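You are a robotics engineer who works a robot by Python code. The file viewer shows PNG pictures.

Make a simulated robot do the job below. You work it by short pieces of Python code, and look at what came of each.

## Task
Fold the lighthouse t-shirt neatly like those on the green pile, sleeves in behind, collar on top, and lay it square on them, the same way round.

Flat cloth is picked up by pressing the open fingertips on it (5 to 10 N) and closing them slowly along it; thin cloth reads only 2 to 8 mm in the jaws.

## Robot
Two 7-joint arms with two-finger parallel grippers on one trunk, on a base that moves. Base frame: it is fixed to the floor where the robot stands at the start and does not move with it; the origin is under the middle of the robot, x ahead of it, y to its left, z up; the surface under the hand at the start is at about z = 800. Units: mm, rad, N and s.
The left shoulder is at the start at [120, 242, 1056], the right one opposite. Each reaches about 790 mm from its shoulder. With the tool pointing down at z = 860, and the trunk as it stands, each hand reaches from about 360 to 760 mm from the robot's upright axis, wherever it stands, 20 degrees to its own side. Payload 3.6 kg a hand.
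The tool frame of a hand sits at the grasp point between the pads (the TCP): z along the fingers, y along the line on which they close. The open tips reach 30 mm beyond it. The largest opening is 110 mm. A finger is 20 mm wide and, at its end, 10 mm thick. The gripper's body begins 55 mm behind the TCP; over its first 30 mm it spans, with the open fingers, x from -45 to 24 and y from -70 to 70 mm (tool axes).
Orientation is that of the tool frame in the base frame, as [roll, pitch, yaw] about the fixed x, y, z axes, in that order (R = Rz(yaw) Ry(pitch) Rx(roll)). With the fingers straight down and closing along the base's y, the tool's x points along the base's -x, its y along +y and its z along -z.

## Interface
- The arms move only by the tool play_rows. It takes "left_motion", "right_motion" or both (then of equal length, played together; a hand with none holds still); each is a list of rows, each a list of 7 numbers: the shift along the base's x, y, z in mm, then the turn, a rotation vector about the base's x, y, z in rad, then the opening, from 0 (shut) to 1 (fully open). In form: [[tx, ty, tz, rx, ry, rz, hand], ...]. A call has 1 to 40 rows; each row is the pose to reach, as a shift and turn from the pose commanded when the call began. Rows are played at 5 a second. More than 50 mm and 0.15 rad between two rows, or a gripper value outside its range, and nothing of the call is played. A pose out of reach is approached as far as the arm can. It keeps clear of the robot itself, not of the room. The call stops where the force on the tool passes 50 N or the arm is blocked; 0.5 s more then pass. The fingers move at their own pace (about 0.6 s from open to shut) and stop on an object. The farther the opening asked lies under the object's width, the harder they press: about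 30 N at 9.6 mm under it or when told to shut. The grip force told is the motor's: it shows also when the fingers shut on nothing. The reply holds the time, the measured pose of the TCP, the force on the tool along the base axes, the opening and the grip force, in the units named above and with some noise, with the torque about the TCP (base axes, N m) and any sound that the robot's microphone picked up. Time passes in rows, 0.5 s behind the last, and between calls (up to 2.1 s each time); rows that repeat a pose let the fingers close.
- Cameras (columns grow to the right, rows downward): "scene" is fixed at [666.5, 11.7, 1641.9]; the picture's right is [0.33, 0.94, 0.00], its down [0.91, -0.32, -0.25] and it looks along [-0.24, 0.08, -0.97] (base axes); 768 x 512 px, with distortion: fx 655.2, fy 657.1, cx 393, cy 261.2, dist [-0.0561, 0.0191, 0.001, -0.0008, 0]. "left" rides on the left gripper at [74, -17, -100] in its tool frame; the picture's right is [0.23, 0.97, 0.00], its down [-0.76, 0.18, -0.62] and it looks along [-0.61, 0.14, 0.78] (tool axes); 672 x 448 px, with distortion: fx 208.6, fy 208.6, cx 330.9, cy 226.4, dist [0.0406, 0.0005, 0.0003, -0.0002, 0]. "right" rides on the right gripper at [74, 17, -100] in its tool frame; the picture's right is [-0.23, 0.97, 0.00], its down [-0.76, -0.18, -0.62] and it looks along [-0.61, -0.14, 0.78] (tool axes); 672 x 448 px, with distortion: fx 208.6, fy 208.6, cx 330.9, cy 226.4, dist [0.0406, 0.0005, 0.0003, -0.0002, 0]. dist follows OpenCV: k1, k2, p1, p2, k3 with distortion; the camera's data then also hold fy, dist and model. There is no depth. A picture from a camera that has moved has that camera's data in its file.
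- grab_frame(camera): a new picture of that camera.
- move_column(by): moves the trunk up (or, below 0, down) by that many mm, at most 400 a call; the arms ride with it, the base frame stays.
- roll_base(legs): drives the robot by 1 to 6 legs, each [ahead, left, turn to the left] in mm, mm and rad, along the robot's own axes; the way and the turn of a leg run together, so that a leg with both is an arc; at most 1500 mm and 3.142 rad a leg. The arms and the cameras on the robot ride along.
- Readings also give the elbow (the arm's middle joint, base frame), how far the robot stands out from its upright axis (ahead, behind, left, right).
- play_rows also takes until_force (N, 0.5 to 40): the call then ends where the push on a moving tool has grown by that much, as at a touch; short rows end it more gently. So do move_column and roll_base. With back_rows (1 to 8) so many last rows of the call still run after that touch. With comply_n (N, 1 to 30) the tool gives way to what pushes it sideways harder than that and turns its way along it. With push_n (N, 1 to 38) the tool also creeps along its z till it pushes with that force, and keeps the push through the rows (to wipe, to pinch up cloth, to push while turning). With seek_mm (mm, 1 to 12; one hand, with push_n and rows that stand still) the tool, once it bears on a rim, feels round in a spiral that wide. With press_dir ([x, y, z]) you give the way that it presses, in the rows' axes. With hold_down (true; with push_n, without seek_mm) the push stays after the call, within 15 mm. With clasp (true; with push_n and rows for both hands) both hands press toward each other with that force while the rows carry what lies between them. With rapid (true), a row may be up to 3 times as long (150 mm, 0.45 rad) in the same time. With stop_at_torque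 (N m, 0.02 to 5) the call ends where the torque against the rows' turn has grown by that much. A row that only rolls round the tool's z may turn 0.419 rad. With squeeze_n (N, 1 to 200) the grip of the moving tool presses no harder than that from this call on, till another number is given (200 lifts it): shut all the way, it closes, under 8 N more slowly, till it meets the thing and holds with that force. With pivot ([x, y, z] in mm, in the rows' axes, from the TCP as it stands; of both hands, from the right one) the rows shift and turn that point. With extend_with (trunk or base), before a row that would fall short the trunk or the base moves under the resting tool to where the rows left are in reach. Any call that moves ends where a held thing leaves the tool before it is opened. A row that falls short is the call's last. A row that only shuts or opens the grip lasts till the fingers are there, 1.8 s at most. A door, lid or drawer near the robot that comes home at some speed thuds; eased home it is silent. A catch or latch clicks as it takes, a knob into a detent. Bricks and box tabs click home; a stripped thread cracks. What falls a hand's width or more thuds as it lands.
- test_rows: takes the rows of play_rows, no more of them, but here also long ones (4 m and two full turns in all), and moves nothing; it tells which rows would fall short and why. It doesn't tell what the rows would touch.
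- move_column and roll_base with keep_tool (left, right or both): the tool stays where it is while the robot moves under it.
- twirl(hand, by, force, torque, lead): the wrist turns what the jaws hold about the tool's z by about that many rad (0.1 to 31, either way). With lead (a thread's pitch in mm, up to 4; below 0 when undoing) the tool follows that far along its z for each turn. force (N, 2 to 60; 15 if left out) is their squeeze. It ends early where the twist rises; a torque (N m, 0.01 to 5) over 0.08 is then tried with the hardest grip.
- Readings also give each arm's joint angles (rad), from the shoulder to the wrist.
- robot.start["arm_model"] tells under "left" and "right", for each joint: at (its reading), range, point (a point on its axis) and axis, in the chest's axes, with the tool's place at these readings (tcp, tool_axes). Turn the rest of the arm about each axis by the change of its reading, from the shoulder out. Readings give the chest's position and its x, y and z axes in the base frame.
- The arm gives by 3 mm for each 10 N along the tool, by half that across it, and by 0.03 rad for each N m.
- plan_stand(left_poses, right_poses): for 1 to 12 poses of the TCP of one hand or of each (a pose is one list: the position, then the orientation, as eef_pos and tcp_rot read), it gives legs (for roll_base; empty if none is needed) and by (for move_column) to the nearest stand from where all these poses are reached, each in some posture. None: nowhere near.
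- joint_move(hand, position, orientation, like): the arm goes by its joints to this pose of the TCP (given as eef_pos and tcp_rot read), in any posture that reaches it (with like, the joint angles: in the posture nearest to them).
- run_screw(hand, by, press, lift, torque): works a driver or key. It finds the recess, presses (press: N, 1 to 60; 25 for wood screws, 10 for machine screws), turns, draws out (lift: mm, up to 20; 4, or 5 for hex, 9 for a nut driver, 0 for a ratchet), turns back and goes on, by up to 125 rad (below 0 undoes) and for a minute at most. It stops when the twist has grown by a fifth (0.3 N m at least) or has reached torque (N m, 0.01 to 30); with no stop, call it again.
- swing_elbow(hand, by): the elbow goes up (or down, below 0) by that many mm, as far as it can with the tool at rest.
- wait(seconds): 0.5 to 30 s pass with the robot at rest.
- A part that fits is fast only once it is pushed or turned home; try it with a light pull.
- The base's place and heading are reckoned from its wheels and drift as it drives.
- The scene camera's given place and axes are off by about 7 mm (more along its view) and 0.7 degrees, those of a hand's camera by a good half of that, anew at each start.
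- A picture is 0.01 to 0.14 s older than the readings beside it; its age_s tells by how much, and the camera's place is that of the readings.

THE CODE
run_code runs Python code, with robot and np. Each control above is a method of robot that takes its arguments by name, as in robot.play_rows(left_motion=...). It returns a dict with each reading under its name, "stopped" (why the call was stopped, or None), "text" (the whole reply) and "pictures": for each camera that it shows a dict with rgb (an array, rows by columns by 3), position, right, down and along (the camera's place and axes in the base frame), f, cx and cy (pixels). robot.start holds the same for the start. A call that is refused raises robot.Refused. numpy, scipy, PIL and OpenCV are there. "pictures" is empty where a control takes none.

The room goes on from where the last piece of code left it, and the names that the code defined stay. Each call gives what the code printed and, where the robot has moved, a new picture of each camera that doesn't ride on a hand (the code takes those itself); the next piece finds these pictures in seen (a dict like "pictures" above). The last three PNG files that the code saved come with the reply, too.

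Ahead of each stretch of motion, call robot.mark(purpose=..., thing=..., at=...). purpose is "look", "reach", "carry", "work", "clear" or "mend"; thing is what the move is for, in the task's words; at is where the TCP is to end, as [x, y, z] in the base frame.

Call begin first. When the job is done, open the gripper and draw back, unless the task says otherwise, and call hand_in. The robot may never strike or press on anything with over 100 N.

Request:
begin()

```text
The code runs in /workdir/runs/start0.
t: 0.0
left_eef_pos: [402.6, 182.0, 1046.2]
left_tcp_rot: [-3.141, -0.002, -3.14]
left_contact_force: [0.9, -0.2, -0.5]
left_moment: [0.0, -0.03, 0.01]
left_gripper_width: 110.2
left_finger_force: 0.0
left_joint angles: [2.484, 0.829, -1.637, 2.14, 2.84, -2.065, 2.025]
left_elbow: [307.8, 455.5, 1189.5]
right_eef_pos: [337.5, -86.0, 1035.4]
right_tcp_rot: [-3.141, 0.0, -3.141]
right_contact_force: [-0.3, 0.3, -0.1]
right_moment: [0.01, 0.01, -0.02]
right_gripper_width: 110.0
right_finger_force: 0.1
right_joint angles: [2.295, 0.511, -1.347, 2.234, -1.681, 2.04, -2.032]
right_elbow: [379.6, -371.4, 1183.8]
trunk travel left (down, up): [-175.0, 588.0]
robot x, y, heading: [-0.2, -0.9, 0.001]
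stands out: [460.0, 279.0, 516.0, 434.0]
chest position: [101.1, 1.5, 1062.6]
chest axes: [[0.9595, 0.0, -0.2819], [0.0, 1.0, -0.0001], [0.2819, 0.0001, 0.9595]]
at 0 s; pictures: scene
```

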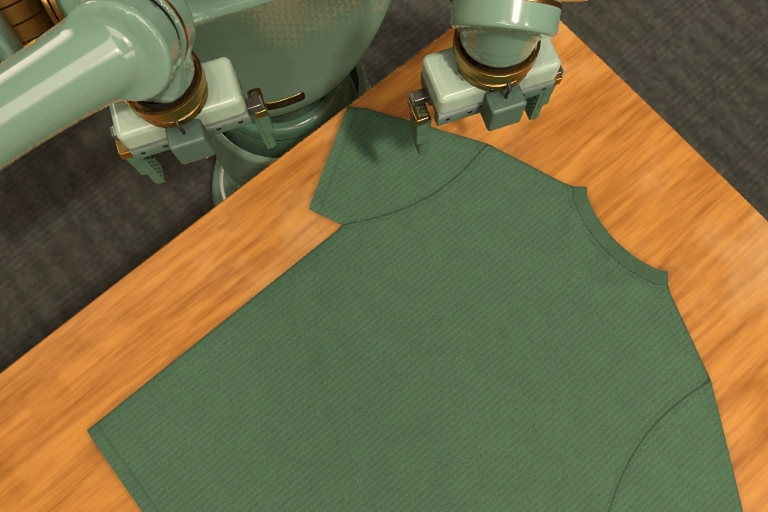

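```python
from PIL import Image
import cv2
print(robot.start.keys())
for k,v in robot.start.items():
    if k not in('pictures',): print(k, v)
for c in ['left','right','scene']:
    r=robot.grab_frame(camera=c)
    p=r['pictures'][c]
    print({k:v for k,v in p.items() if k!='rgb'})
    Image.fromarray(p['rgb']).resize((p['rgb'].shape[1]*2,p['rgb'].shape[0]*2),Image.LANCZOS).save(f'{c}0.png')
    globals()['p0_'+c]=p
```

```text
dict_keys(['stopped', 'text', 't', 'left_eef_pos', 'left_tcp_rot', 'left_contact_force', 'left_moment', 'left_gripper_width', 'left_finger_force', 'left_joint angles', 'left_elbow', 'right_eef_pos', 'right_tcp_rot', 'right_contact_force', 'right_moment', 'right_gripper_width', 'right_finger_force', 'right_joint angles', 'right_elbow', 'trunk travel left (down, up)', 'robot x, y, heading', 'stands out', 'chest position', 'chest axes', 'pictures', 'arm_model'])
stopped None
text t: 0.0
left_eef_pos: [402.6, 182.0, 1046.2]
left_tcp_rot: [-3.141, -0.002, -3.14]
left_contact_force: [0.9, -0.2, -0.5]
left_moment: [0.0, -0.03, 0.01]
left_gripper_width: 110.2
left_finger_force: 0.0
left_joint angles: [2.484, 0.829, -1.637, 2.14, 2.84, -2.065, 2.025]
left_elbow: [307.8, 455.5, 1189.5]
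right_eef_pos: [337.5, -86.0, 1035.4]
right_tcp_rot: [-3.141, 0.0, -3.141]
right_contact_force: [-0.3, 0.3, -0.1]
right_moment: [0.01, 0.01, -0.02]
right_gripper_width: 110.0
right_finger_force: 0.1
right_joint angles: [2.295, 0.511, -1.347, 2.234, -1.681, 2.04, -2.032]
right_elbow: [379.6, -371.4, 1183.8]
trunk travel left (down, up): [-175.0, 588.0]
robot x, y, heading: [-0.2, -0.9, 0.001]
stands out: [460.0, 279.0, 516.0, 434.0]
chest position: [101.1, 1.5, 1062.6]
chest axes: [[0.9595, 0.0, -0.2819], [0.0, 1.0, -0.0001], [0.2819, 0.0001, 0.9595]]
t 0.0
left_eef_pos [402.6, 182.0, 1046.2]
left_tcp_rot [-3.141, -0.002, -3.14]
left_contact_force [0.9, -0.2, -0.5]
left_moment [0.0, -0.03, 0.01]
left_gripper_width 110.2
left_finger_force 0.0
left_joint angles [2.484, 0.829, -1.637, 2.14, 2.84, -2.065, 2.025]
left_elbow [307.8, 455.5, 1189.5]
right_eef_pos [337.5, -86.0, 1035.4]
right_tcp_rot [-3.141, 0.0, -3.141]
right_contact_force [-0.3, 0.3, -0.1]
right_moment [0.01, 0.01, -0.02]
right_gripper_width 110.0
right_finger_force 0.1
right_joint angles [2.295, 0.511, -1.347, 2.234, -1.681, 2.04, -2.032]
right_elbow [379.6, -371.4, 1183.8]
trunk travel left (down, up) [-175.0, 588.0]
robot x, y, heading [-0.2, -0.9, 0.001]
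stands out [460.0, 279.0, 516.0, 434.0]
chest position [101.1, 1.5, 1062.6]
chest axes [[0.9595, 0.0, -0.2819], [0.0, 1.0, -0.0001], [0.2819, 0.0001, 0.9595]]
arm_model {'left': {'at': [2.4843, 0.82955, -1.63764, 2.1403, 2.84035, -2.06455, 2.02511], 'range': [[-1.15192, 2.96706], [-0.40143, 2.56563], [-2.56563, 2.56563], [0.03491, 2.51327], [-2.86234, 2.86234], [-2.86234, 2.86234], [-3.00197, 3.00197]], 'point': [[19.3, 173.6, 0.1], [19.3, 241.7, 0.1], [57.9, 310.7, 50.2], [162.5, 452.1, 182.8], [199.0, 370.7, 220.0], [238.3, 181.7, 252.9], [253.8, 181.7, 200.2]], 'axis': [[0.0, -1.0, -0.0001], [-0.7921, 0.0, 0.6104], [-0.4122, -0.7376, -0.5349], [0.7602, 0.0451, -0.6481], [-0.2007, 0.9651, -0.1682], [-0.8878, 0.3791, 0.261], [-0.2814, -0.0003, 0.9596]], 'slides': [False, False, False, False, False, False, False], 'tcp': [291.8, 181.8, 70.6], 'tool_axes': [[-0.9596, -0.0009, -0.2814], [-0.0009, 1.0, 0.0], [0.2814, 0.0003, -0.9596]]}, 'right': {'at': [2.29563, 0.51121, -1.34809, 2.23472, -1.68023, 2.03959, -2.03104], 'range': [[-1.15192, 2.96706], [-0.40143, 2.56563], [-2.56563, 2.56563], [0.03491, 2.51327], [-2.86234, 2.86234], [-2.86234, 2.86234], [-3.00197, 3.00197]], 'point': [[19.3, -173.7, 0.1], [19.3, -241.8, 0.1], [80.4, -287.6, 54.3], [229.0, -369.6, 194.7], [226.0, -276.0, 218.8], [179.7, -85.8, 223.2], [195.2, -85.8, 170.5]], 'axis': [[0.0, -1.0, -0.0001], [0.6635, 0.0, -0.7482], [0.6526, -0.4892, 0.5786], [-0.7279, -0.1927, 0.6581], [-0.2364, 0.9714, 0.0229], [-0.6034, 0.3845, -0.6986], [0.2819, 0.0, -0.9595]], 'slides': [False, False, False, False, False, False, False], 'tcp': [233.3, -85.8, 40.9], 'tool_axes': [[-0.9595, -0.0002, -0.2819], [-0.0002, 1.0, -0.0001], [0.2819, 0.0, -0.9595]]}}
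{'position': array([ 329.3,  164.2, 1146.9]), 'right': array([-0.2281,  0.9736,  0.0014]), 'down': array([0.7613, 0.1775, 0.6236]), 'along': array([ 0.6068,  0.1434, -0.7818]), 'f': 208.6, 'cx': 330.9, 'cy': 226.4, 'fy': 208.6, 'dist': array([ 0.0406,  0.0005,  0.0003, -0.0002,  0.    ]), 'model': 'radial', 'age_s': 0.045}
{'position': array([ 264.2,  -68.4, 1133.8]), 'right': array([2.265e-01, 9.740e-01, 9.000e-04]), 'down': array([ 0.7618, -0.1778,  0.6229]), 'along': array([ 0.6069, -0.1404, -0.7823]), 'f': 208.6, 'cx': 330.9, 'cy': 226.4, 'fy': 208.6, 'dist': array([ 0.0406,  0.0005,  0.0003, -0.0002,  0.    ]), 'model': 'radial', 'age_s': 0.022}
{'position': array([ 666.5,   11.7, 1641.9]), 'right': array([0.3291, 0.9443, 0.    ]), 'down': array([ 0.9133, -0.3183, -0.2539]), 'along': array([-0.2398,  0.0836, -0.9672]), 'f': 655.2, 'cx': 393.0, 'cy': 261.2, 'fy': 657.1, 'dist': array([-0.0561,  0.0191,  0.001 , -0.0008,  0.    ]), 'model': 'radial', 'age_s': 0.114}
at 0 s; pictures: left0.png, right0.png, scene0.png
```

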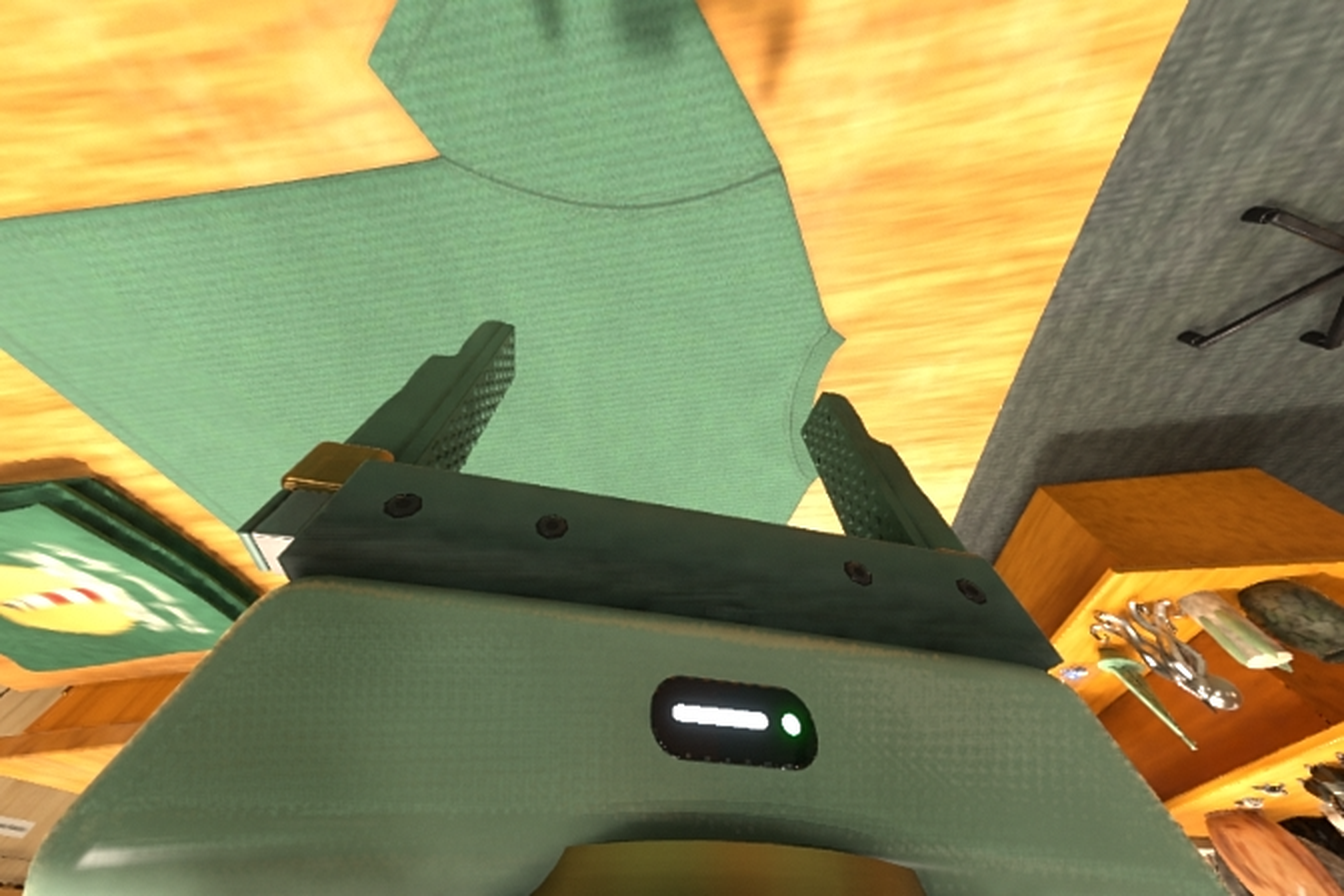

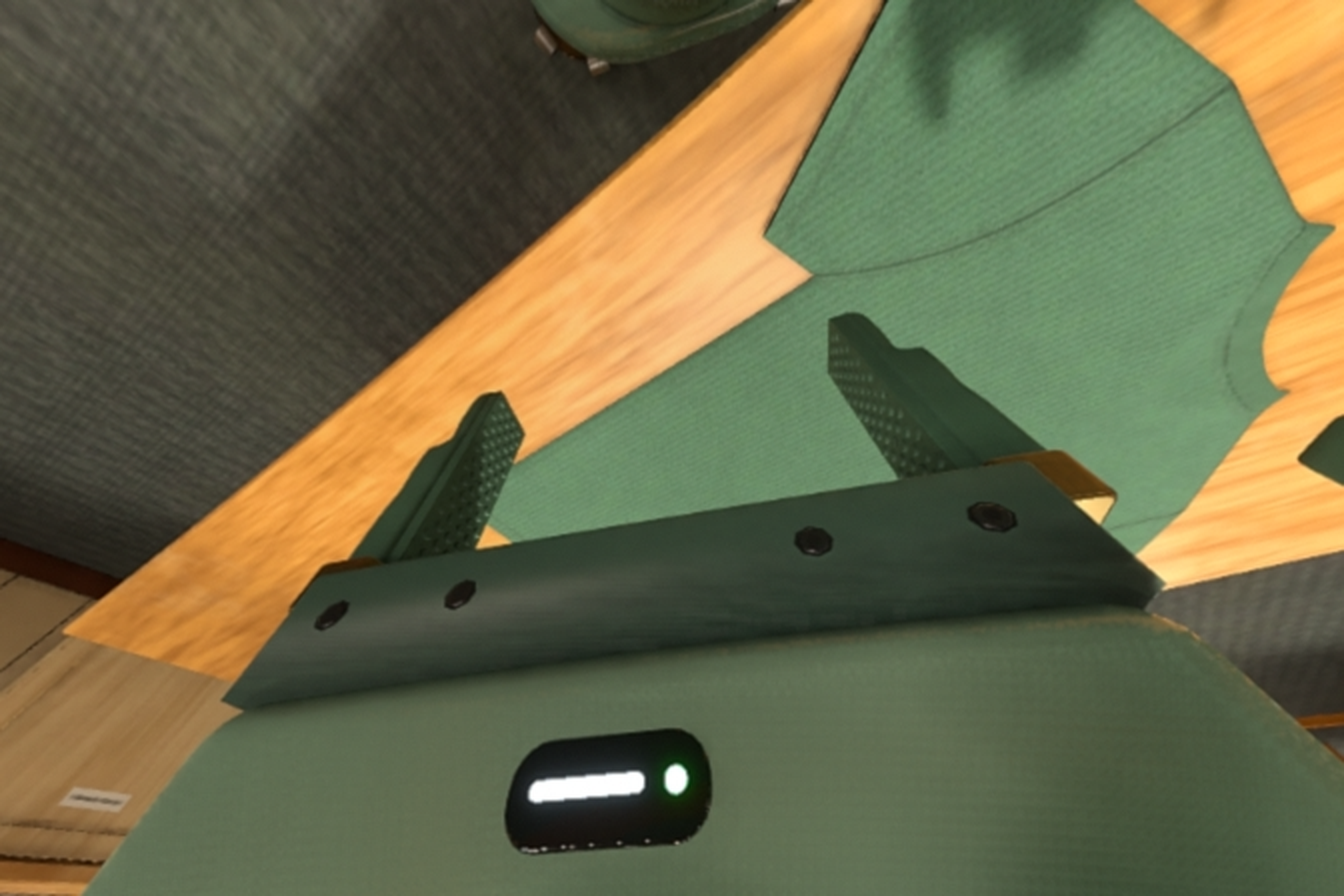

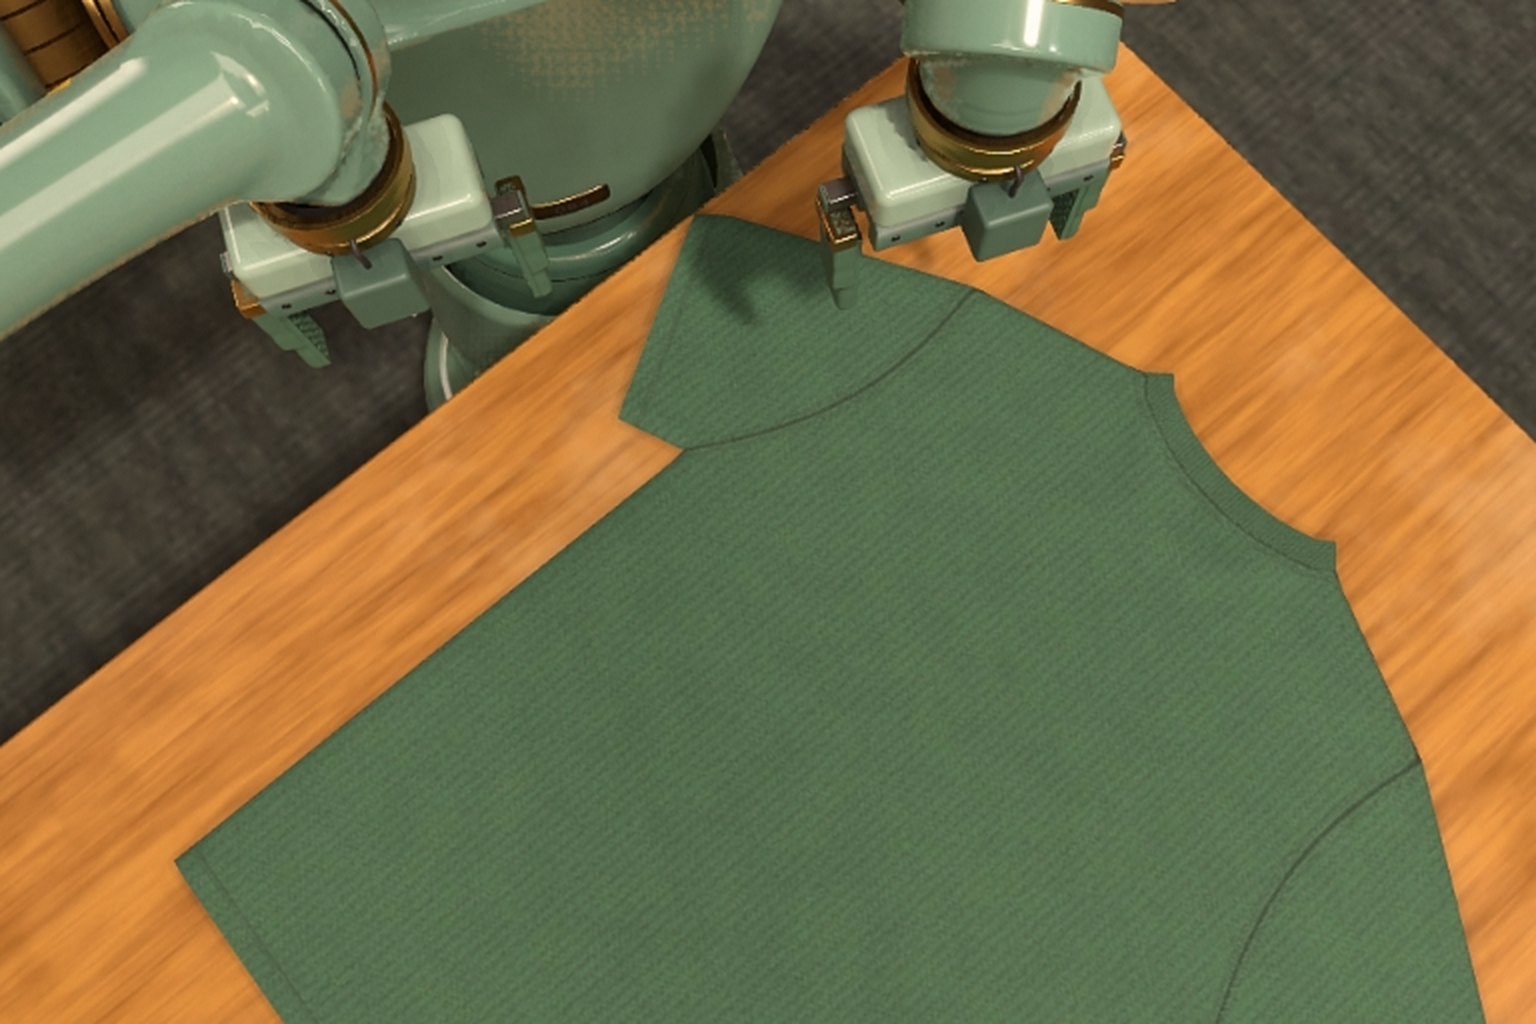

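```python
from PIL import ImageDraw
def K(p): return np.array([[p['f'],0,p['cx']],[0,p.get('fy',p['f']),p['cy']],[0,0,1.]])
def Rm(p): return np.array([p['right'],p['down'],p['along']],float)
def proj(p,P):
    P=np.asarray(P,float); sh=P.shape[:-1]
    c=(P.reshape(-1,3)-p['position'])@Rm(p).T
    z=c[:,2]; x=c[:,0]/z; y=c[:,1]/z
    k1,k2,p1,p2,k3=p['dist']; r2=x*x+y*y
    d=1+k1*r2+k2*r2**2+k3*r2**3
    xd=x*d+2*p1*x*y+p2*(r2+2*x*x); yd=y*d+p1*(r2+2*y*y)+2*p2*x*y
    u=p['f']*xd+p['cx']; v=p['fy']*yd+p['cy']
    u[z<=1]=-1e4; v[z<=1]=-1e4
    return np.stack([u,v],-1).reshape(*sh,2)
def ray(p,uv):
    uv=np.asarray(uv,float).reshape(-1,1,2)
    n=cv2.undistortPointsIter(uv,K(p),np.asarray(p['dist'],float),None,None,(cv2.TERM_CRITERIA_COUNT|cv2.TERM_CRITERIA_EPS,100,1e-9)).reshape(-1,2)
    return np.c_[n,np.ones(len(n))]@Rm(p)
def unproj(p,uv,z=800):
    d=ray(p,uv); t=(z-p['position'][2])/d[:,2]
    return p['position']+d*t[:,None]
def ortho(p,z=800,xr=(100,1400),yr=(-900,700),s=0.8,grid=100,name=None):
    # picture: up = +x, left = +y
    H=int((xr[1]-xr[0])*s); W=int((yr[1]-yr[0])*s)
    X=xr[1]-(np.arange(H)+.5)/s; Y=yr[1]-(np.arange(W)+.5)/s
    XX,YY=np.meshgrid(X,Y,indexing='ij')
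    uv=proj(p,np.stack([XX,YY,np.full_like(XX,z)],-1)).astype(np.float32)
    im=cv2.remap(p['rgb'],uv[...,0],uv[...,1],cv2.INTER_CUBIC)
    I=Image.fromarray(im)
    if grid:
        d=ImageDraw.Draw(I,'RGBA')
        for x in range(int(np.ceil(xr[0]/grid))*grid,xr[1]+1,grid):
            d.line([(0,(xr[1]-x)*s),(W,(xr[1]-x)*s)],fill=(255,255,255,70)); d.text((2,(xr[1]-x)*s),str(x),fill=(255,255,0,255))
        for y in range(int(np.ceil(yr[0]/grid))*grid,yr[1]+1,grid):
            d.line([((yr[1]-y)*s,0),((yr[1]-y)*s,H)],fill=(255,255,255,70)); d.text(((yr[1]-y)*s+2,2),str(y),fill=(255,255,0,255))
    if name: I.save(name)
    return I
ortho(p0_scene,name='o_s.png');ortho(p0_left,name='o_l.png');ortho(p0_right,name='o_r.png')
pts={'hemN':(88,430),'pitN':(342,225),'slvN_lo':(310,208),'slvN_hi':(348,107),'shN':(488,145),'neckN':(573,186),'colN':(586,187),'colF':(667,271),'neckF':(667,286),'shF':(710,379),'hem2':(142,511),'slvF_edge':(743,511),'tabcorner':(560,20),'tabedge1':(0,372),'tabedge2':(300,140),'tabside':(767,220)}
for k,v in pts.items(): print(k,unproj(p0_scene,v)[0].round())
```

```text
hemN [ 538. -350.  800.]
pitN [388.  36. 800.]
slvN_lo [350.   3. 800.]
slvN_hi [223.  98. 800.]
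shN [343. 265. 800.]
neckN [438. 354. 800.]
colN [446. 370. 800.]
colF [591. 426. 800.]
neckF [610. 417. 800.]
shF [739. 418. 800.]
hem2 [ 654. -309.  800.]
slvF_edge [899. 388. 800.]
tabcorner [190. 442. 800.]
tabedge1 [ 430. -444.  800.]
tabedge2 [250.  19. 800.]
tabside [572. 590. 800.]
at 0 s; pictures: o_s.png, o_l.png, o_r.png
```

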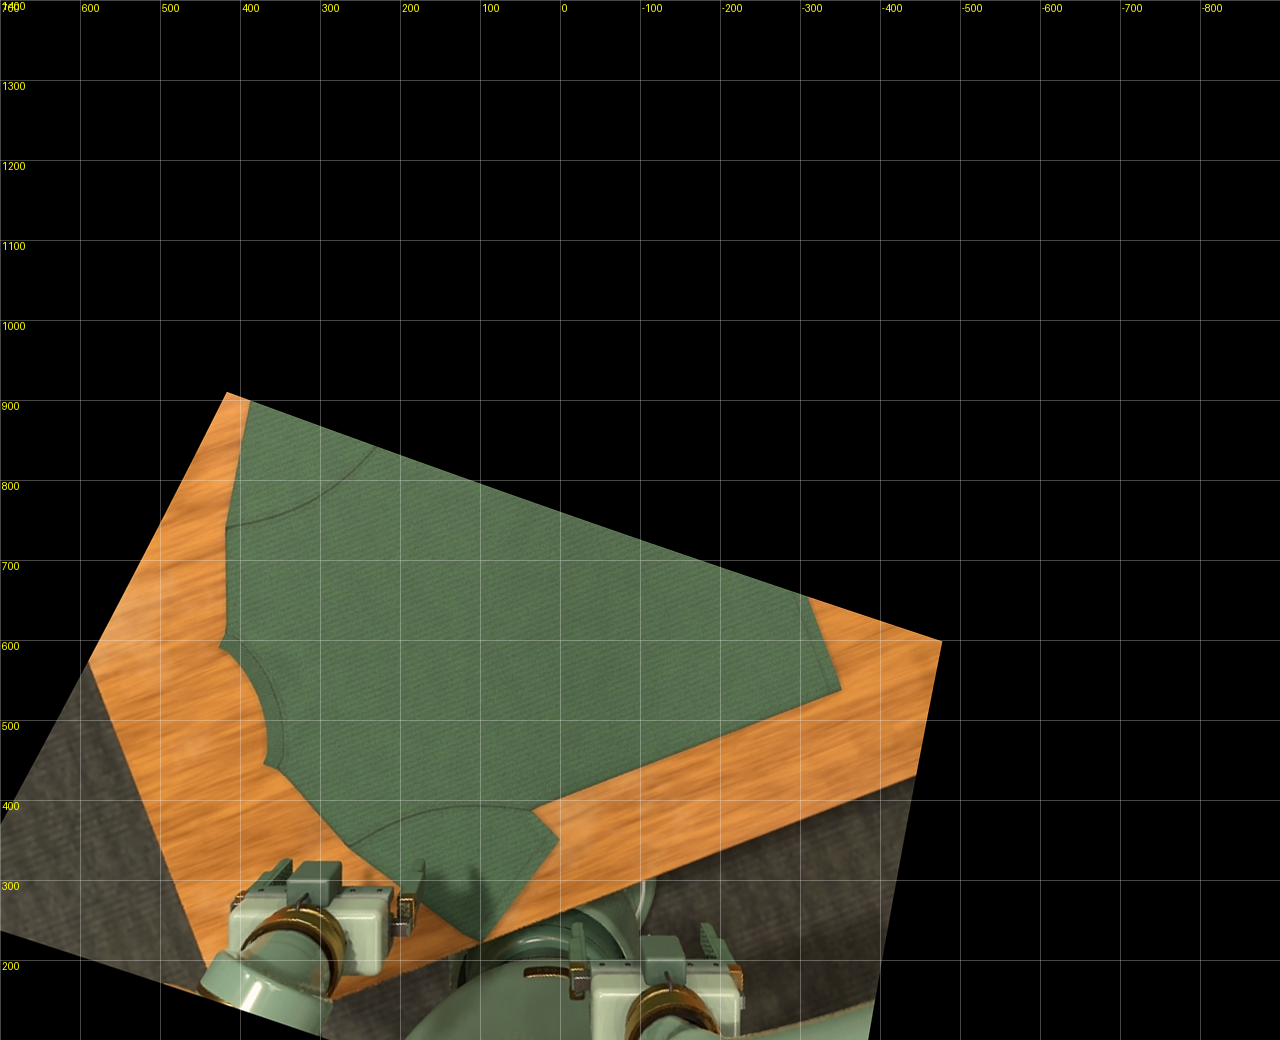

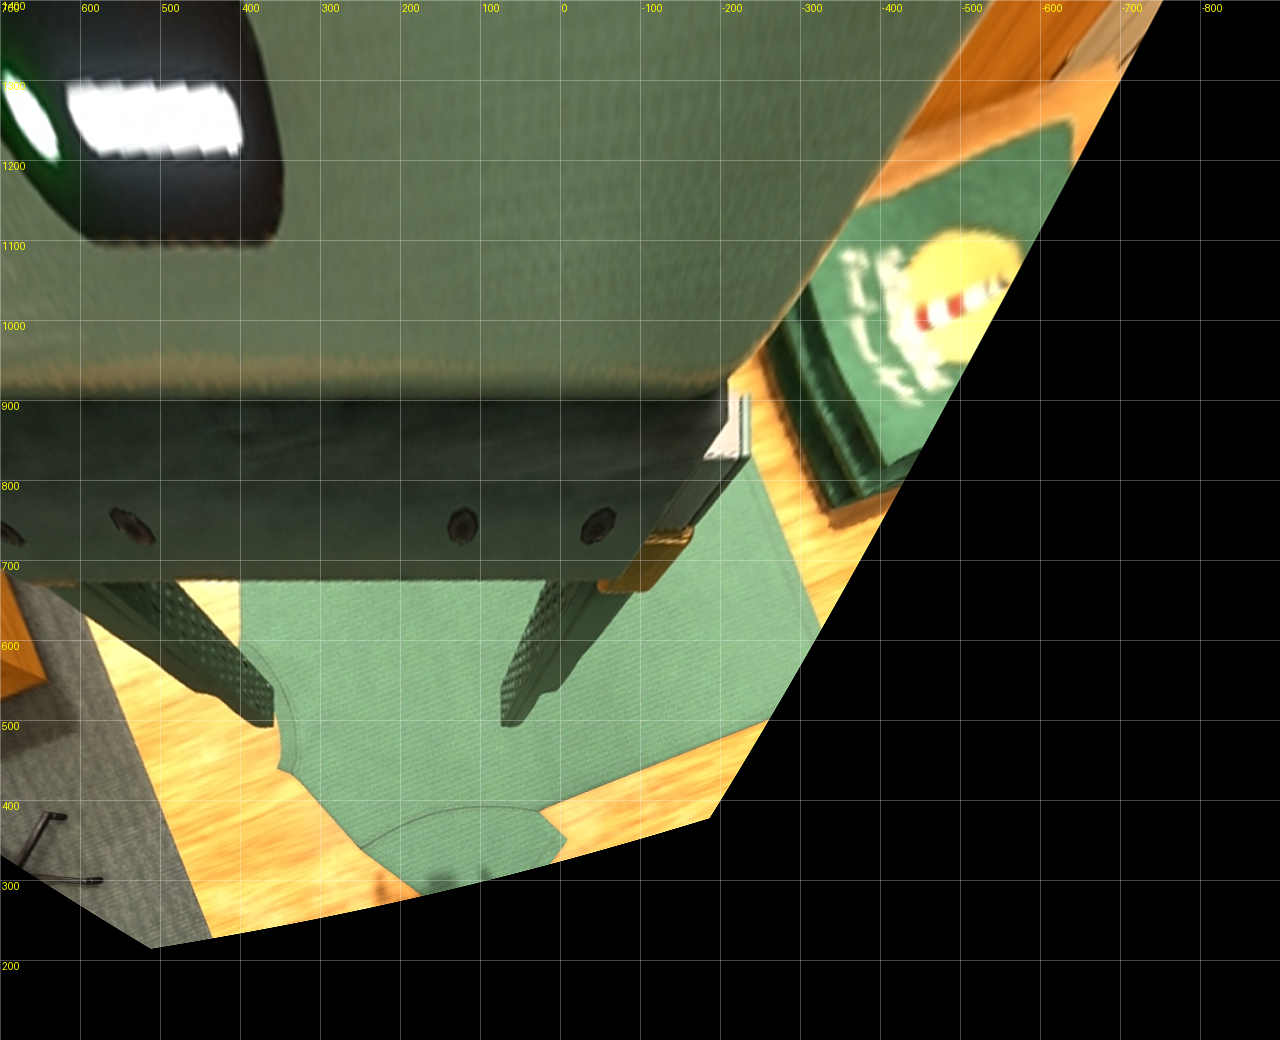

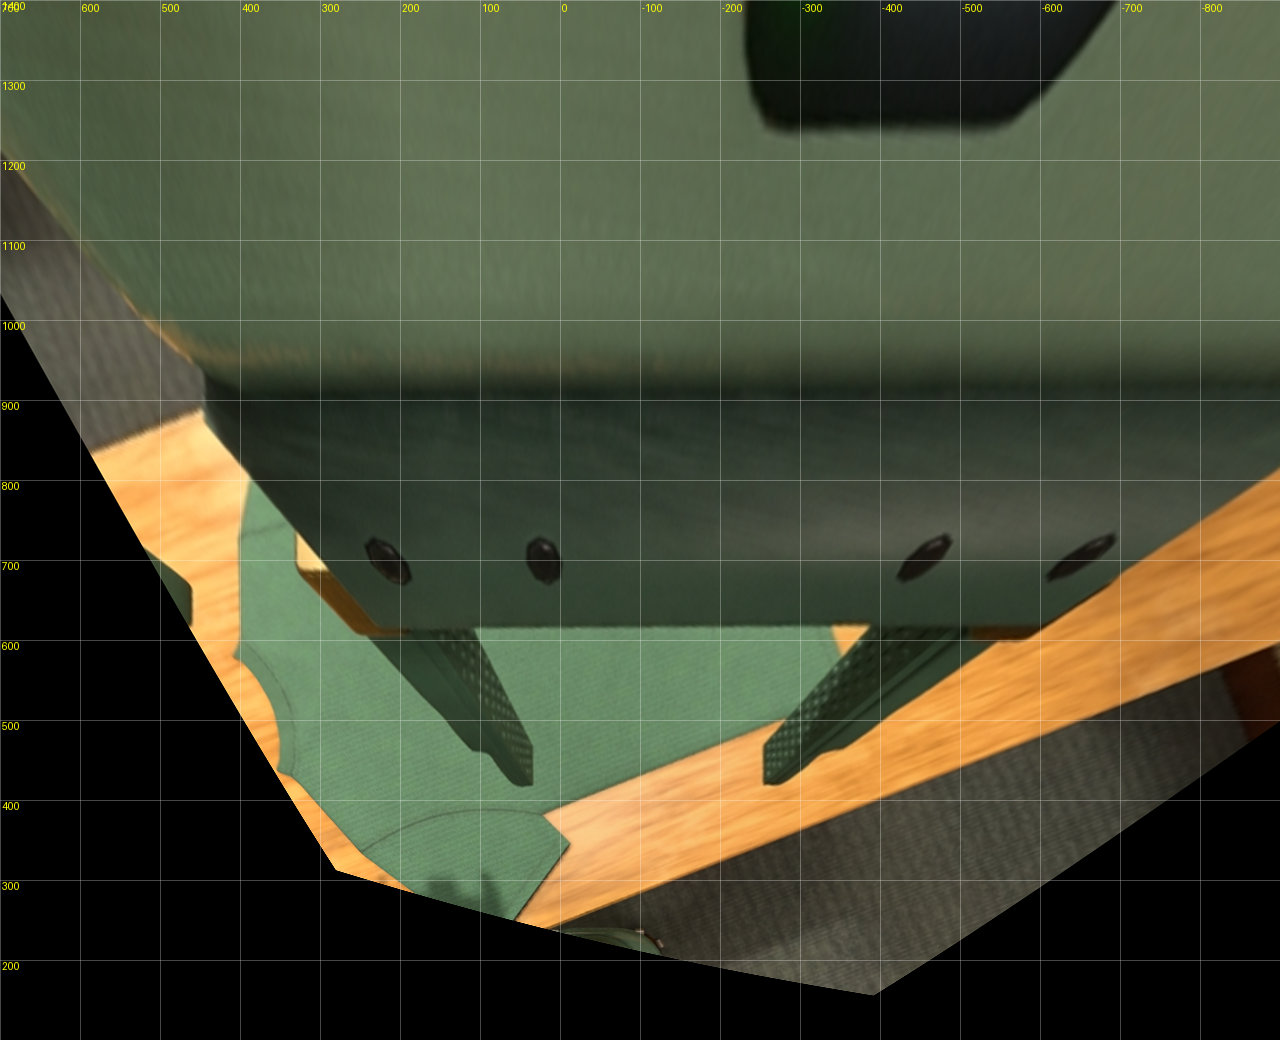

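```python
from scipy.spatial.transform import Rotation as Rot
TH=np.radians(21.2)
ev=np.array([np.cos(TH),np.sin(TH),0]); eu=np.array([np.sin(TH),-np.cos(TH),0]); ez=np.array([0,0,1.])
def W(u,v,z=800): return u*eu+v*ev+z*ez
def T(P): P=np.asarray(P,float); return np.stack([P@eu,P@ev,P@ez],-1)
for k,v in pts.items(): print(k,T(unproj(p0_scene,v)[0]).round())
for nm,uv in {'cab1':(520,243),'cab2':(627,234),'chair1':(590,170),'chair2':(622,108)}.items(): print(nm,T(unproj(p0_left,uv,0)[0]).round())
for nm,uv in {'tabR':(32,316),'tabR2':(115,340),'farE':(580,295),'farE2':(671,276)}.items(): print(nm,T(unproj(p0_right,uv,800)[0]).round())
for nm,uv in {'wall':(60,289),'wall2':(0,270),'base':(300,35),'base2':(270,20),'base3':(350,22)}.items(): print(nm,T(unproj(p0_right,uv,0)[0]).round())
def Rdown(yaw=0,tilt=0):
    # fingers down, closing along u (yaw 0); tilt>0: fingers lean away from robot (+v)
    R=Rot.from_euler('xyz',[np.pi,0,np.pi+TH+yaw])
    return Rot.from_rotvec(eu*tilt)*R
def pose(u,v,z,R): return list(W(u,v,z))+list(R.as_euler('xyz'))
print(Rdown(0,0.3).as_matrix()[:,2])
for vL,vR,t in [(750,750,0),(860,860,0),(960,860,0),(960,860,0.4),(960,860,.7)]:
    r=robot.plan_stand(left_poses=[pose(20,vL,830,Rdown(0,t))],right_poses=[pose(490,vR,830,Rdown(0,t))])
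    print(vL,vR,t,r.get('text'))
```

```text
hemN [521. 375. 800.]
pitN [107. 374. 800.]
slvN_lo [124. 327. 800.]
slvN_hi [-11. 244. 800.]
shN [-123.  416.  800.]
neckN [-171.  537.  800.]
colN [-184.  549.  800.]
colF [-184.  705.  800.]
neckF [-169.  719.  800.]
shF [-123.  841.  800.]
hem2 [524. 498. 800.]
slvF_edge [-36. 978. 800.]
tabcorner [-343.  337.  800.]
tabedge1 [570. 240. 800.]
tabedge2 [ 72. 240. 800.]
tabside [-343.  746.  800.]
cab1 [-1249.  1618.     0.]
cab2 [-1880.  1618.     0.]
chair1 [-1382.  1078.     0.]
chair2 [-1330.   771.     0.]
tabR [1168.  237.  800.]
tabR2 [1167.  435.  800.]
farE [-94. 990. 800.]
farE2 [-247.  994.  800.]
wall [2921.  240.    0.]
wall2 [2951.  -87.    0.]
base [224. 103.   0.]
base2 [293.   9.   0.]
base3 [ 44. 184.   0.]
[ 0.27552052  0.10686737 -0.95533649]
750 750 0 legs: [[225.0, -150.0, 0.0], [0.0, 0.0, 0.262]]
by: 100.0
860 860 0 legs: [[1050.0, 375.0, 0.0]]
by: 0.0
960 860 0 legs: [[1050.0, 450.0, 0.0]]
by: 0.0
960 860 0.4 legs: [[1050.0, 375.0, 0.0]]
by: 0.0
960 860 0.7 legs: [[1050.0, 375.0, 0.0]]
by: 0.0
at 0 s; pictures: scene
```

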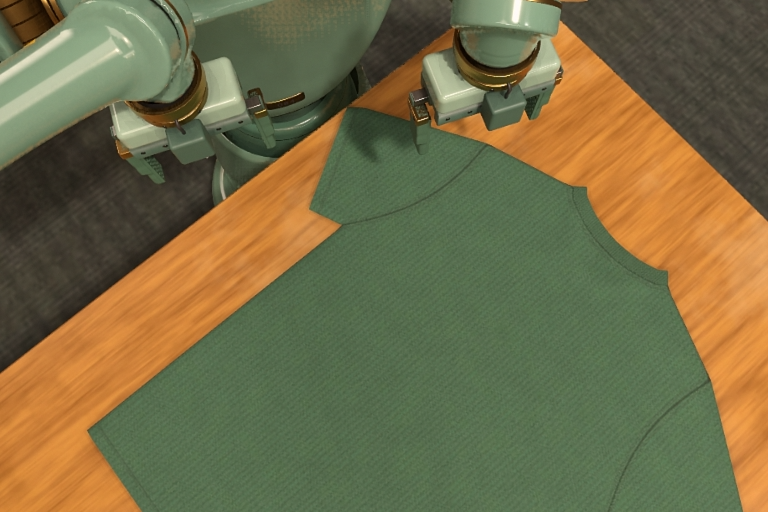

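```python
st=robot.start
def cur(st,h): return np.array(st[h+'_eef_pos'],float),Rot.from_euler('xyz',st[h+'_tcp_rot'])
def row_to(st,h,P,R,g=1):
    p,r=cur(st,h); return list(np.array(P)-p)+list((R*r.inv()).as_rotvec())+[g]
R0=Rot.from_euler('xyz',[np.pi,0,np.pi])
for t in [0,0.35,0.7,1.0]:
    R=Rot.from_rotvec([0,-t,0])*R0
    for x in [700,780,860,940]:
        z=800+30*np.cos(t)+10*np.sin(t)
        r=robot.test_rows(left_motion=[row_to(st,'left',[x,242,z],R)])
        print(t,x,r['text'])
```

```text
0 700 every row is in reach
0 780 left hand would fall short: row 1 (row 1: the arm is stretched; short by 65.0 mm and 0.0 rad; the last pose is in reach with the trunk moved by -150.0 mm; with extend_with the robot looks for a place from which the rows are in reach)
0 860 left hand would fall short: row 1 (row 1: the arm is stretched; short by 152.0 mm and 0.0 rad; no clear posture reaches the last pose from here; it does with the base 200.0 mm ahead and 0.0 to the left; with extend_with the robot looks for a place from which the rows are in reach)
0 940 left hand would fall short: row 1 (row 1: the arm is stretched; short by 237.0 mm and 0.0 rad; no clear posture reaches the last pose from here; it does with the base 200.0 mm ahead and 0.0 to the left and the trunk moved by -150.0; with extend_with the robot looks for a place from which the rows are in reach)
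0.35 700 every row is in reach
0.35 780 every row is in reach
0.35 860 left hand would fall short: row 1 (row 1: the arm is stretched; short by 91.0 mm and 0.07 rad; no clear posture reaches the last pose from here; it does with the base 100.0 mm ahead and 0.0 to the left and the trunk moved by -150.0; with extend_with the robot looks for a place from which the rows are in reach)
0.35 940 left hand would fall short: row 1 (row 1: the arm is stretched; short by 187.0 mm and 0.105 rad; no clear posture reaches the last pose from here; it does with the base 200.0 mm ahead and 0.0 to the left; with extend_with the robot looks for a place from which the rows are in reach)
0.7 700 every row is in reach
0.7 780 every row is in reach
0.7 860 left hand would fall short: row 1 (row 1: the arm is stretched; short by 26.0 mm and 0.035 rad; the last pose is in reach with the trunk moved by -150.0 mm; with extend_with the robot looks for a place from which the rows are in reach)
0.7 940 left hand would fall short: row 1 (row 1: the arm is stretched; short by 127.0 mm and 0.157 rad; no clear posture reaches the last pose from here; it does with the base 100.0 mm ahead and 0.0 to the left and the trunk moved by -150.0; with extend_with the robot looks for a place from which the rows are in reach)
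1.0 700 every row is in reach
1.0 780 every row is in reach
1.0 860 every row is in reach
1.0 940 left hand would fall short: row 1 (row 1: the arm is stretched; short by 86.0 mm and 0.157 rad; the last pose is in reach with the trunk moved by -150.0 mm; with extend_with the robot looks for a place from which the rows are in reach)
at 0 s; pictures: scene
```

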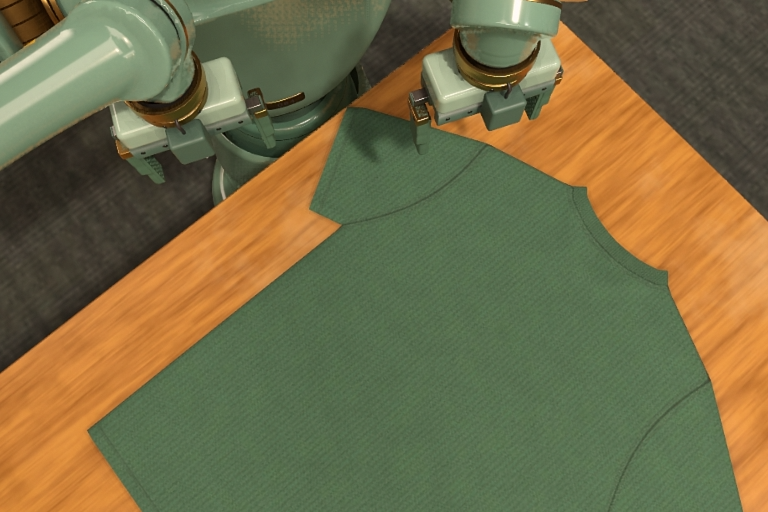

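```python
def crop(p,x0,y0,x1,y1,s=6,name='c.png',rot=False,g=10):
    im=Image.fromarray(p['rgb'][y0:y1,x0:x1]).resize(((x1-x0)*s,(y1-y0)*s),Image.BICUBIC)
    d=ImageDraw.Draw(im,'RGBA')
    if g:
        for x in range((x0//g+1)*g,x1,g):
            d.line([((x-x0+.5)*s,0),((x-x0+.5)*s,8)],fill=(255,255,255,255)); d.text(((x-x0+.5)*s+1,8),str(x),fill=(255,0,255,255))
        for y in range((y0//g+1)*g,y1,g):
            d.line([(0,(y-y0+.5)*s),(8,(y-y0+.5)*s)],fill=(255,255,255,255)); d.text((10,(y-y0+.5)*s-5),str(y),fill=(255,0,255,255))
    if rot: im=im.rotate(180)
    im.save(name); return im
crop(p0_left,0,215,160,448,5,'c1.png')
def orthoT(p,z=800,ur=(-400,1200),vr=(150,1100),s=0.9,grid=100,name=None,off=(0,0)):
    H=int((vr[1]-vr[0])*s); Wd=int((ur[1]-ur[0])*s)
    V=vr[1]-(np.arange(H)+.5)/s; U=ur[0]+(np.arange(Wd)+.5)/s
    VV,UU=np.meshgrid(V,U,indexing='ij')
    P=(UU[...,None]+off[0])*eu+(VV[...,None]+off[1])*ev+z*ez
    uv=proj(p,P).astype(np.float32)
    im=cv2.remap(p['rgb'],uv[...,0],uv[...,1],cv2.INTER_CUBIC)
    I=Image.fromarray(im)
    if grid:
        d=ImageDraw.Draw(I,'RGBA')
        for v in range(int(np.ceil(vr[0]/grid))*grid,vr[1]+1,grid):
            d.line([(0,(vr[1]-v)*s),(Wd,(vr[1]-v)*s)],fill=(255,255,255,60)); d.text((2,(vr[1]-v)*s),str(v),fill=(255,255,0,255))
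        for u in range(int(np.ceil(ur[0]/grid))*grid,ur[1]+1,grid):
            d.line([((u-ur[0])*s,0),((u-ur[0])*s,H)],fill=(255,255,255,60)); d.text(((u-ur[0])*s+2,2),str(u),fill=(255,255,0,255))
    if name: I.save(name)
    return I
orthoT(p0_left,z=841,ur=(450,1050),vr=(500,1050),s=1.6,grid=50,name='c2.png')
a=[np.array(orthoT(p,ur=(-300,600),vr=(200,900),s=1.4,grid=0).convert('L')) for p in (p0_scene,p0_left,p0_right)]
Image.fromarray(np.stack(a,-1)).save('c3.png')
```

```text
at 0 s; pictures: c1.png, c2.png, c3.png
```

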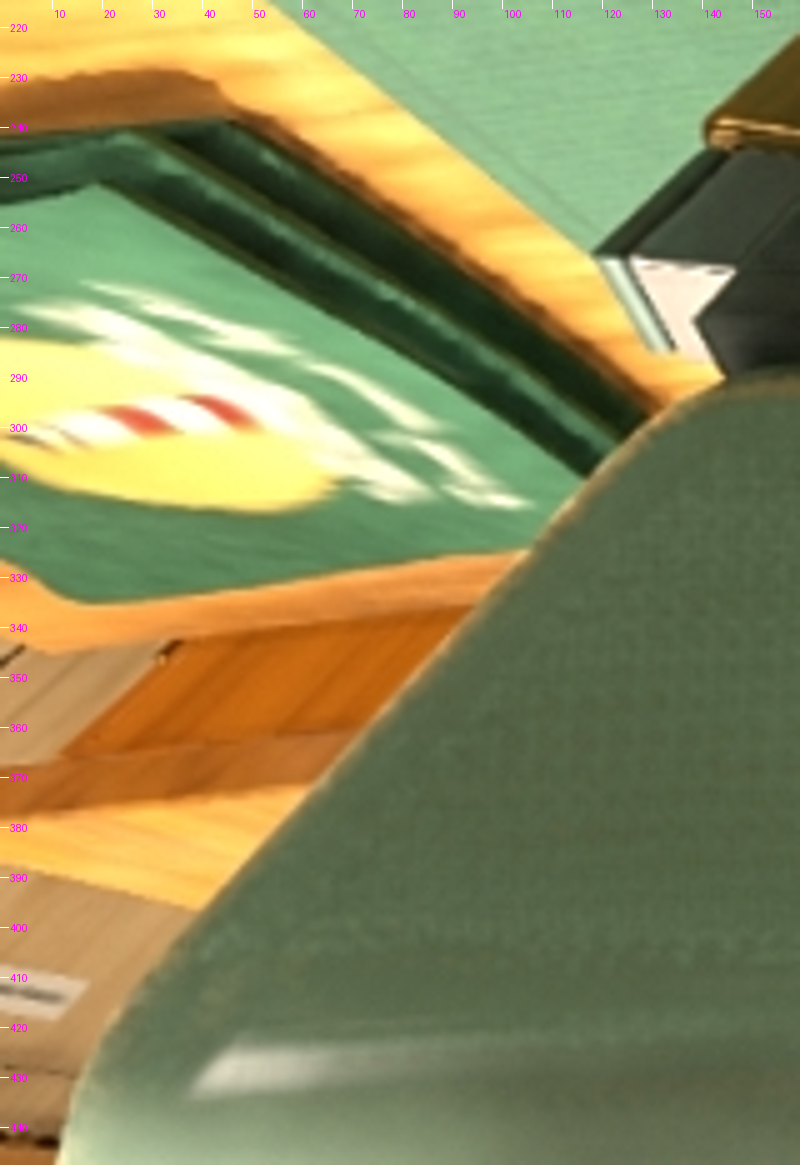

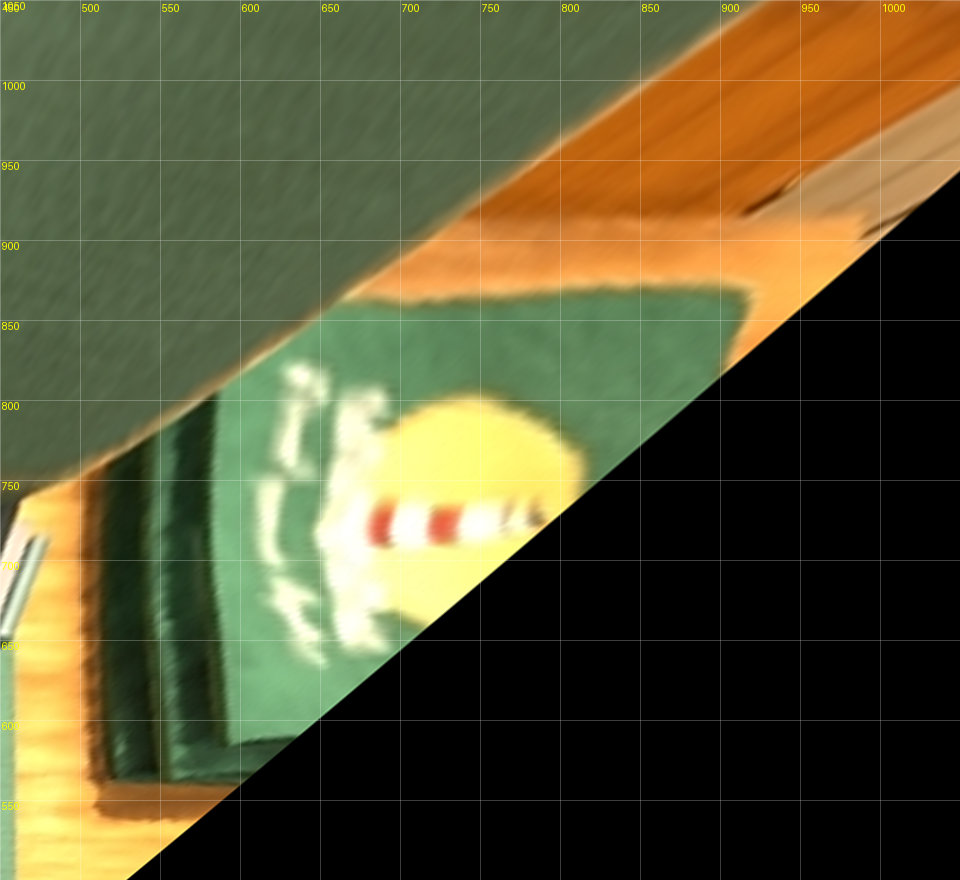

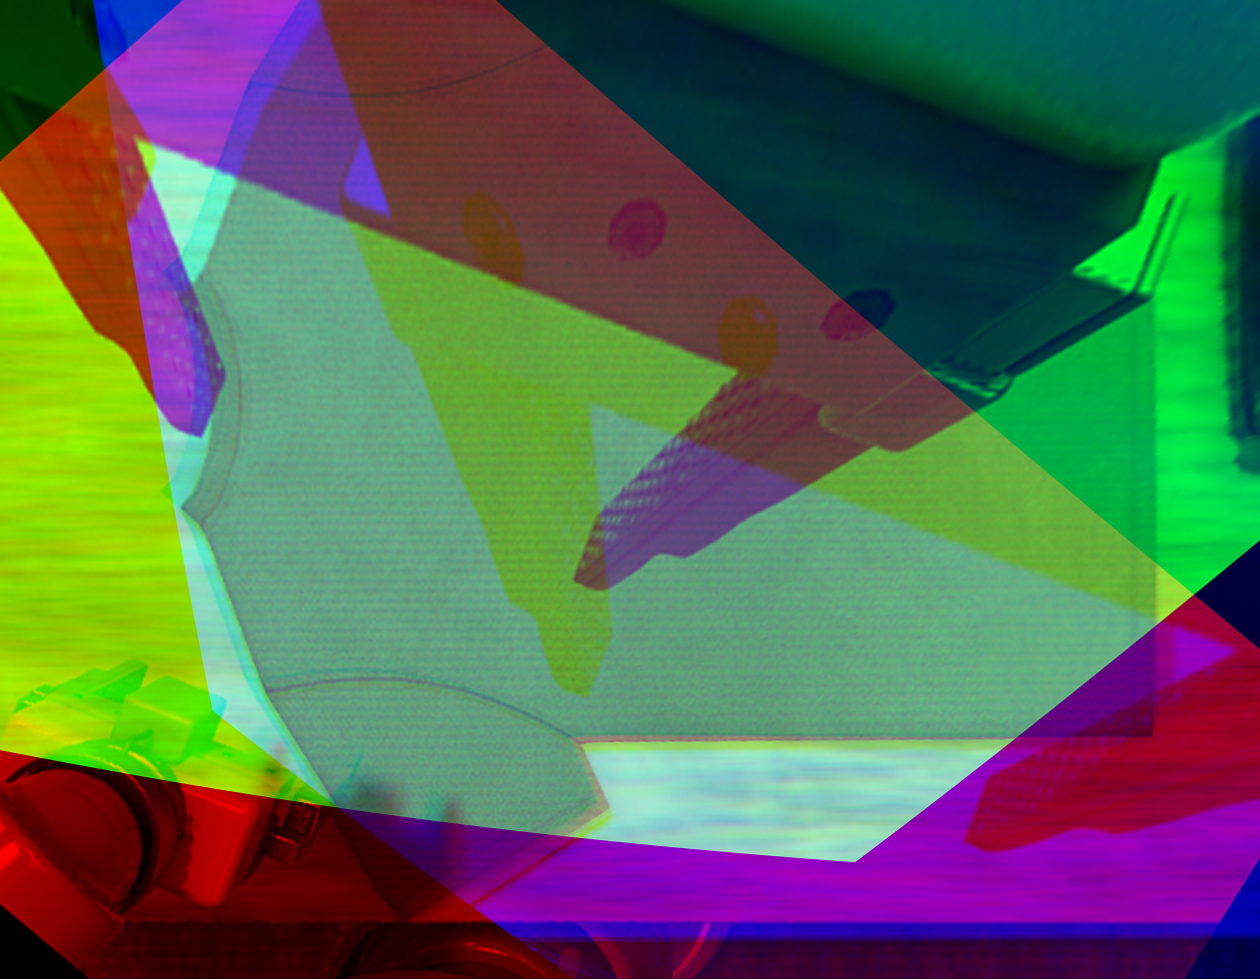

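```python
for uv in [(0,377),(62,371),(0,388),(38,396),(0,367),(12,365),(33,343)]:
    print(uv,[T(unproj(p0_left,uv,z)[0]).round().tolist() for z in (700,750,800,900)])
def virt(P,R,u0,v0,hd):
    # express a world pose as if base stood at (u0,v0,hd) -> pose for present base at origin
    Rb=Rot.from_euler('z',hd)
    return Rb.inv().apply(np.array(P)-W(u0,v0,0)),Rb.inv()*R
def Rg(yaw=0,tu=0,tv=0):
    # yaw about z (0: closing along u, camera on -v side); tu: rotation about +u (fingers toward +v); tv: rotation about +v
    return Rot.from_rotvec(ev*tv)*Rot.from_rotvec(eu*tu)*Rot.from_euler('xyz',[np.pi,0,np.pi+TH+yaw])
def vtest(h,poses,u0,v0,hd=TH,st=robot.start):
    rows=[row_to(st,h,*virt(W(*p),R,u0,v0,hd)) for p,R in poses]
    return robot.test_rows(**{h+'_motion':rows})['text']
for u0,v0 in [(262,0),(262,-30),(300,0)]:
  for yaw in (-np.pi/2,np.pi/2):
    L=[((25,300,900),Rg(yaw)),((25,300,825),Rg(yaw)),((25,400,930),Rg(yaw)),((25,490,990),Rg(yaw)),((25,640,840),Rg(yaw)),((25,700,840),Rg(yaw))]
    Rr=[((510,410,900),Rg(yaw)),((510,410,825),Rg(yaw)),((510,490,900),Rg(yaw)),((510,610,840),Rg(yaw))]
    print(u0,v0,round(yaw,2),'L',vtest('left',L,u0,v0)); print('      R',vtest('right',Rr,u0,v0))
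```

```text
(0, 377) [[1838.0, 1461.0, 700.0], [1629.0, 1338.0, 750.0], [1419.0, 1216.0, 800.0], [1000.0, 971.0, 900.0]]
(62, 371) [[1532.0, 1474.0, 700.0], [1357.0, 1350.0, 750.0], [1182.0, 1226.0, 800.0], [831.0, 978.0, 900.0]]
(0, 388) [[1996.0, 1598.0, 700.0], [1769.0, 1460.0, 750.0], [1542.0, 1322.0, 800.0], [1088.0, 1047.0, 900.0]]
(38, 396) [[1976.0, 1782.0, 700.0], [1751.0, 1624.0, 750.0], [1526.0, 1465.0, 800.0], [1076.0, 1149.0, 900.0]]
(0, 367) [[1714.0, 1353.0, 700.0], [1518.0, 1242.0, 750.0], [1322.0, 1132.0, 800.0], [931.0, 911.0, 900.0]]
(12, 365) [[1650.0, 1347.0, 700.0], [1461.0, 1237.0, 750.0], [1273.0, 1127.0, 800.0], [896.0, 908.0, 900.0]]
(33, 343) [[1364.0, 1171.0, 700.0], [1207.0, 1081.0, 750.0], [1051.0, 991.0, 800.0], [738.0, 811.0, 900.0]]
262 0 -1.57 L left hand would fall short: row 1, 2, 3 (row 1: joint 4 at its end (1 is at the shoulder); short by 77.0 mm and 0.646 rad; another posture of the arm reaches the last pose; with extend_with the robot looks for a place from which the rows are in reach)
      R every row is in reach
262 0 1.57 L left hand would fall short: row 1, 2, 3 (row 1: joint 4 at its end (1 is at the shoulder); short by 76.0 mm and 0.628 rad; another posture of the arm reaches the last pose; with extend_with the robot looks for a place from which the rows are in reach)
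      R right hand would fall short: row 1, 2, 3, 4 (row 1: joint 7 at its end (1 is at the shoulder); short by 107.0 mm and 0.785 rad; another posture of the arm reaches the last pose; with extend_with the robot looks for a place from which the rows are in reach)
262 -30 -1.57 L left hand would fall short: row 1, 2, 6 (row 1: joint 4 at its end (1 is at the shoulder); short by 49.0 mm and 0.419 rad; the last pose is in reach with the trunk moved by -150.0 mm; with extend_with the robot looks for a place from which the rows are in reach)
      R every row is in reach
262 -30 1.57 L left hand would fall short: row 1, 2, 3, 6 (row 1: joint 4, 7 at its end (1 is at the shoulder); short by 48.0 mm and 0.419 rad; the last pose is in reach with the trunk moved by -150.0 mm; with extend_with the robot looks for a place from which the rows are in reach)
      R right hand would fall short: row 1, 2, 3, 4 (row 1: joint 7 at its end (1 is at the shoulder); short by 119.0 mm and 0.803 rad; another posture of the arm reaches the last pose; with extend_with the robot looks for a place from which the rows are in reach)
300 0 -1.57 L left hand would fall short: row 1, 2, 3 (row 1: joint 4 at its end (1 is at the shoulder); short by 85.0 mm and 0.646 rad; another posture of the arm reaches the last pose; with extend_with the robot looks for a place from which the rows are in reach)
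      R every row is in reach
300 0 1.57 L left hand would fall short: row 1, 2, 3 (row 1: joint 4 at its end (1 is at the shoulder); short by 85.0 mm and 0.646 rad; another posture of the arm reaches the last pose; with extend_with the robot looks for a place from which the rows are in reach)
      R right hand would fall short: row 1, 2, 3, 4 (row 1: joint 7 at its end (1 is at the shoulder); short by 89.0 mm and 0.733 rad; another posture of the arm reaches the last pose; with extend_with the robot looks for a place from which the rows are in reach)
at 0 s; pictures: scene
```

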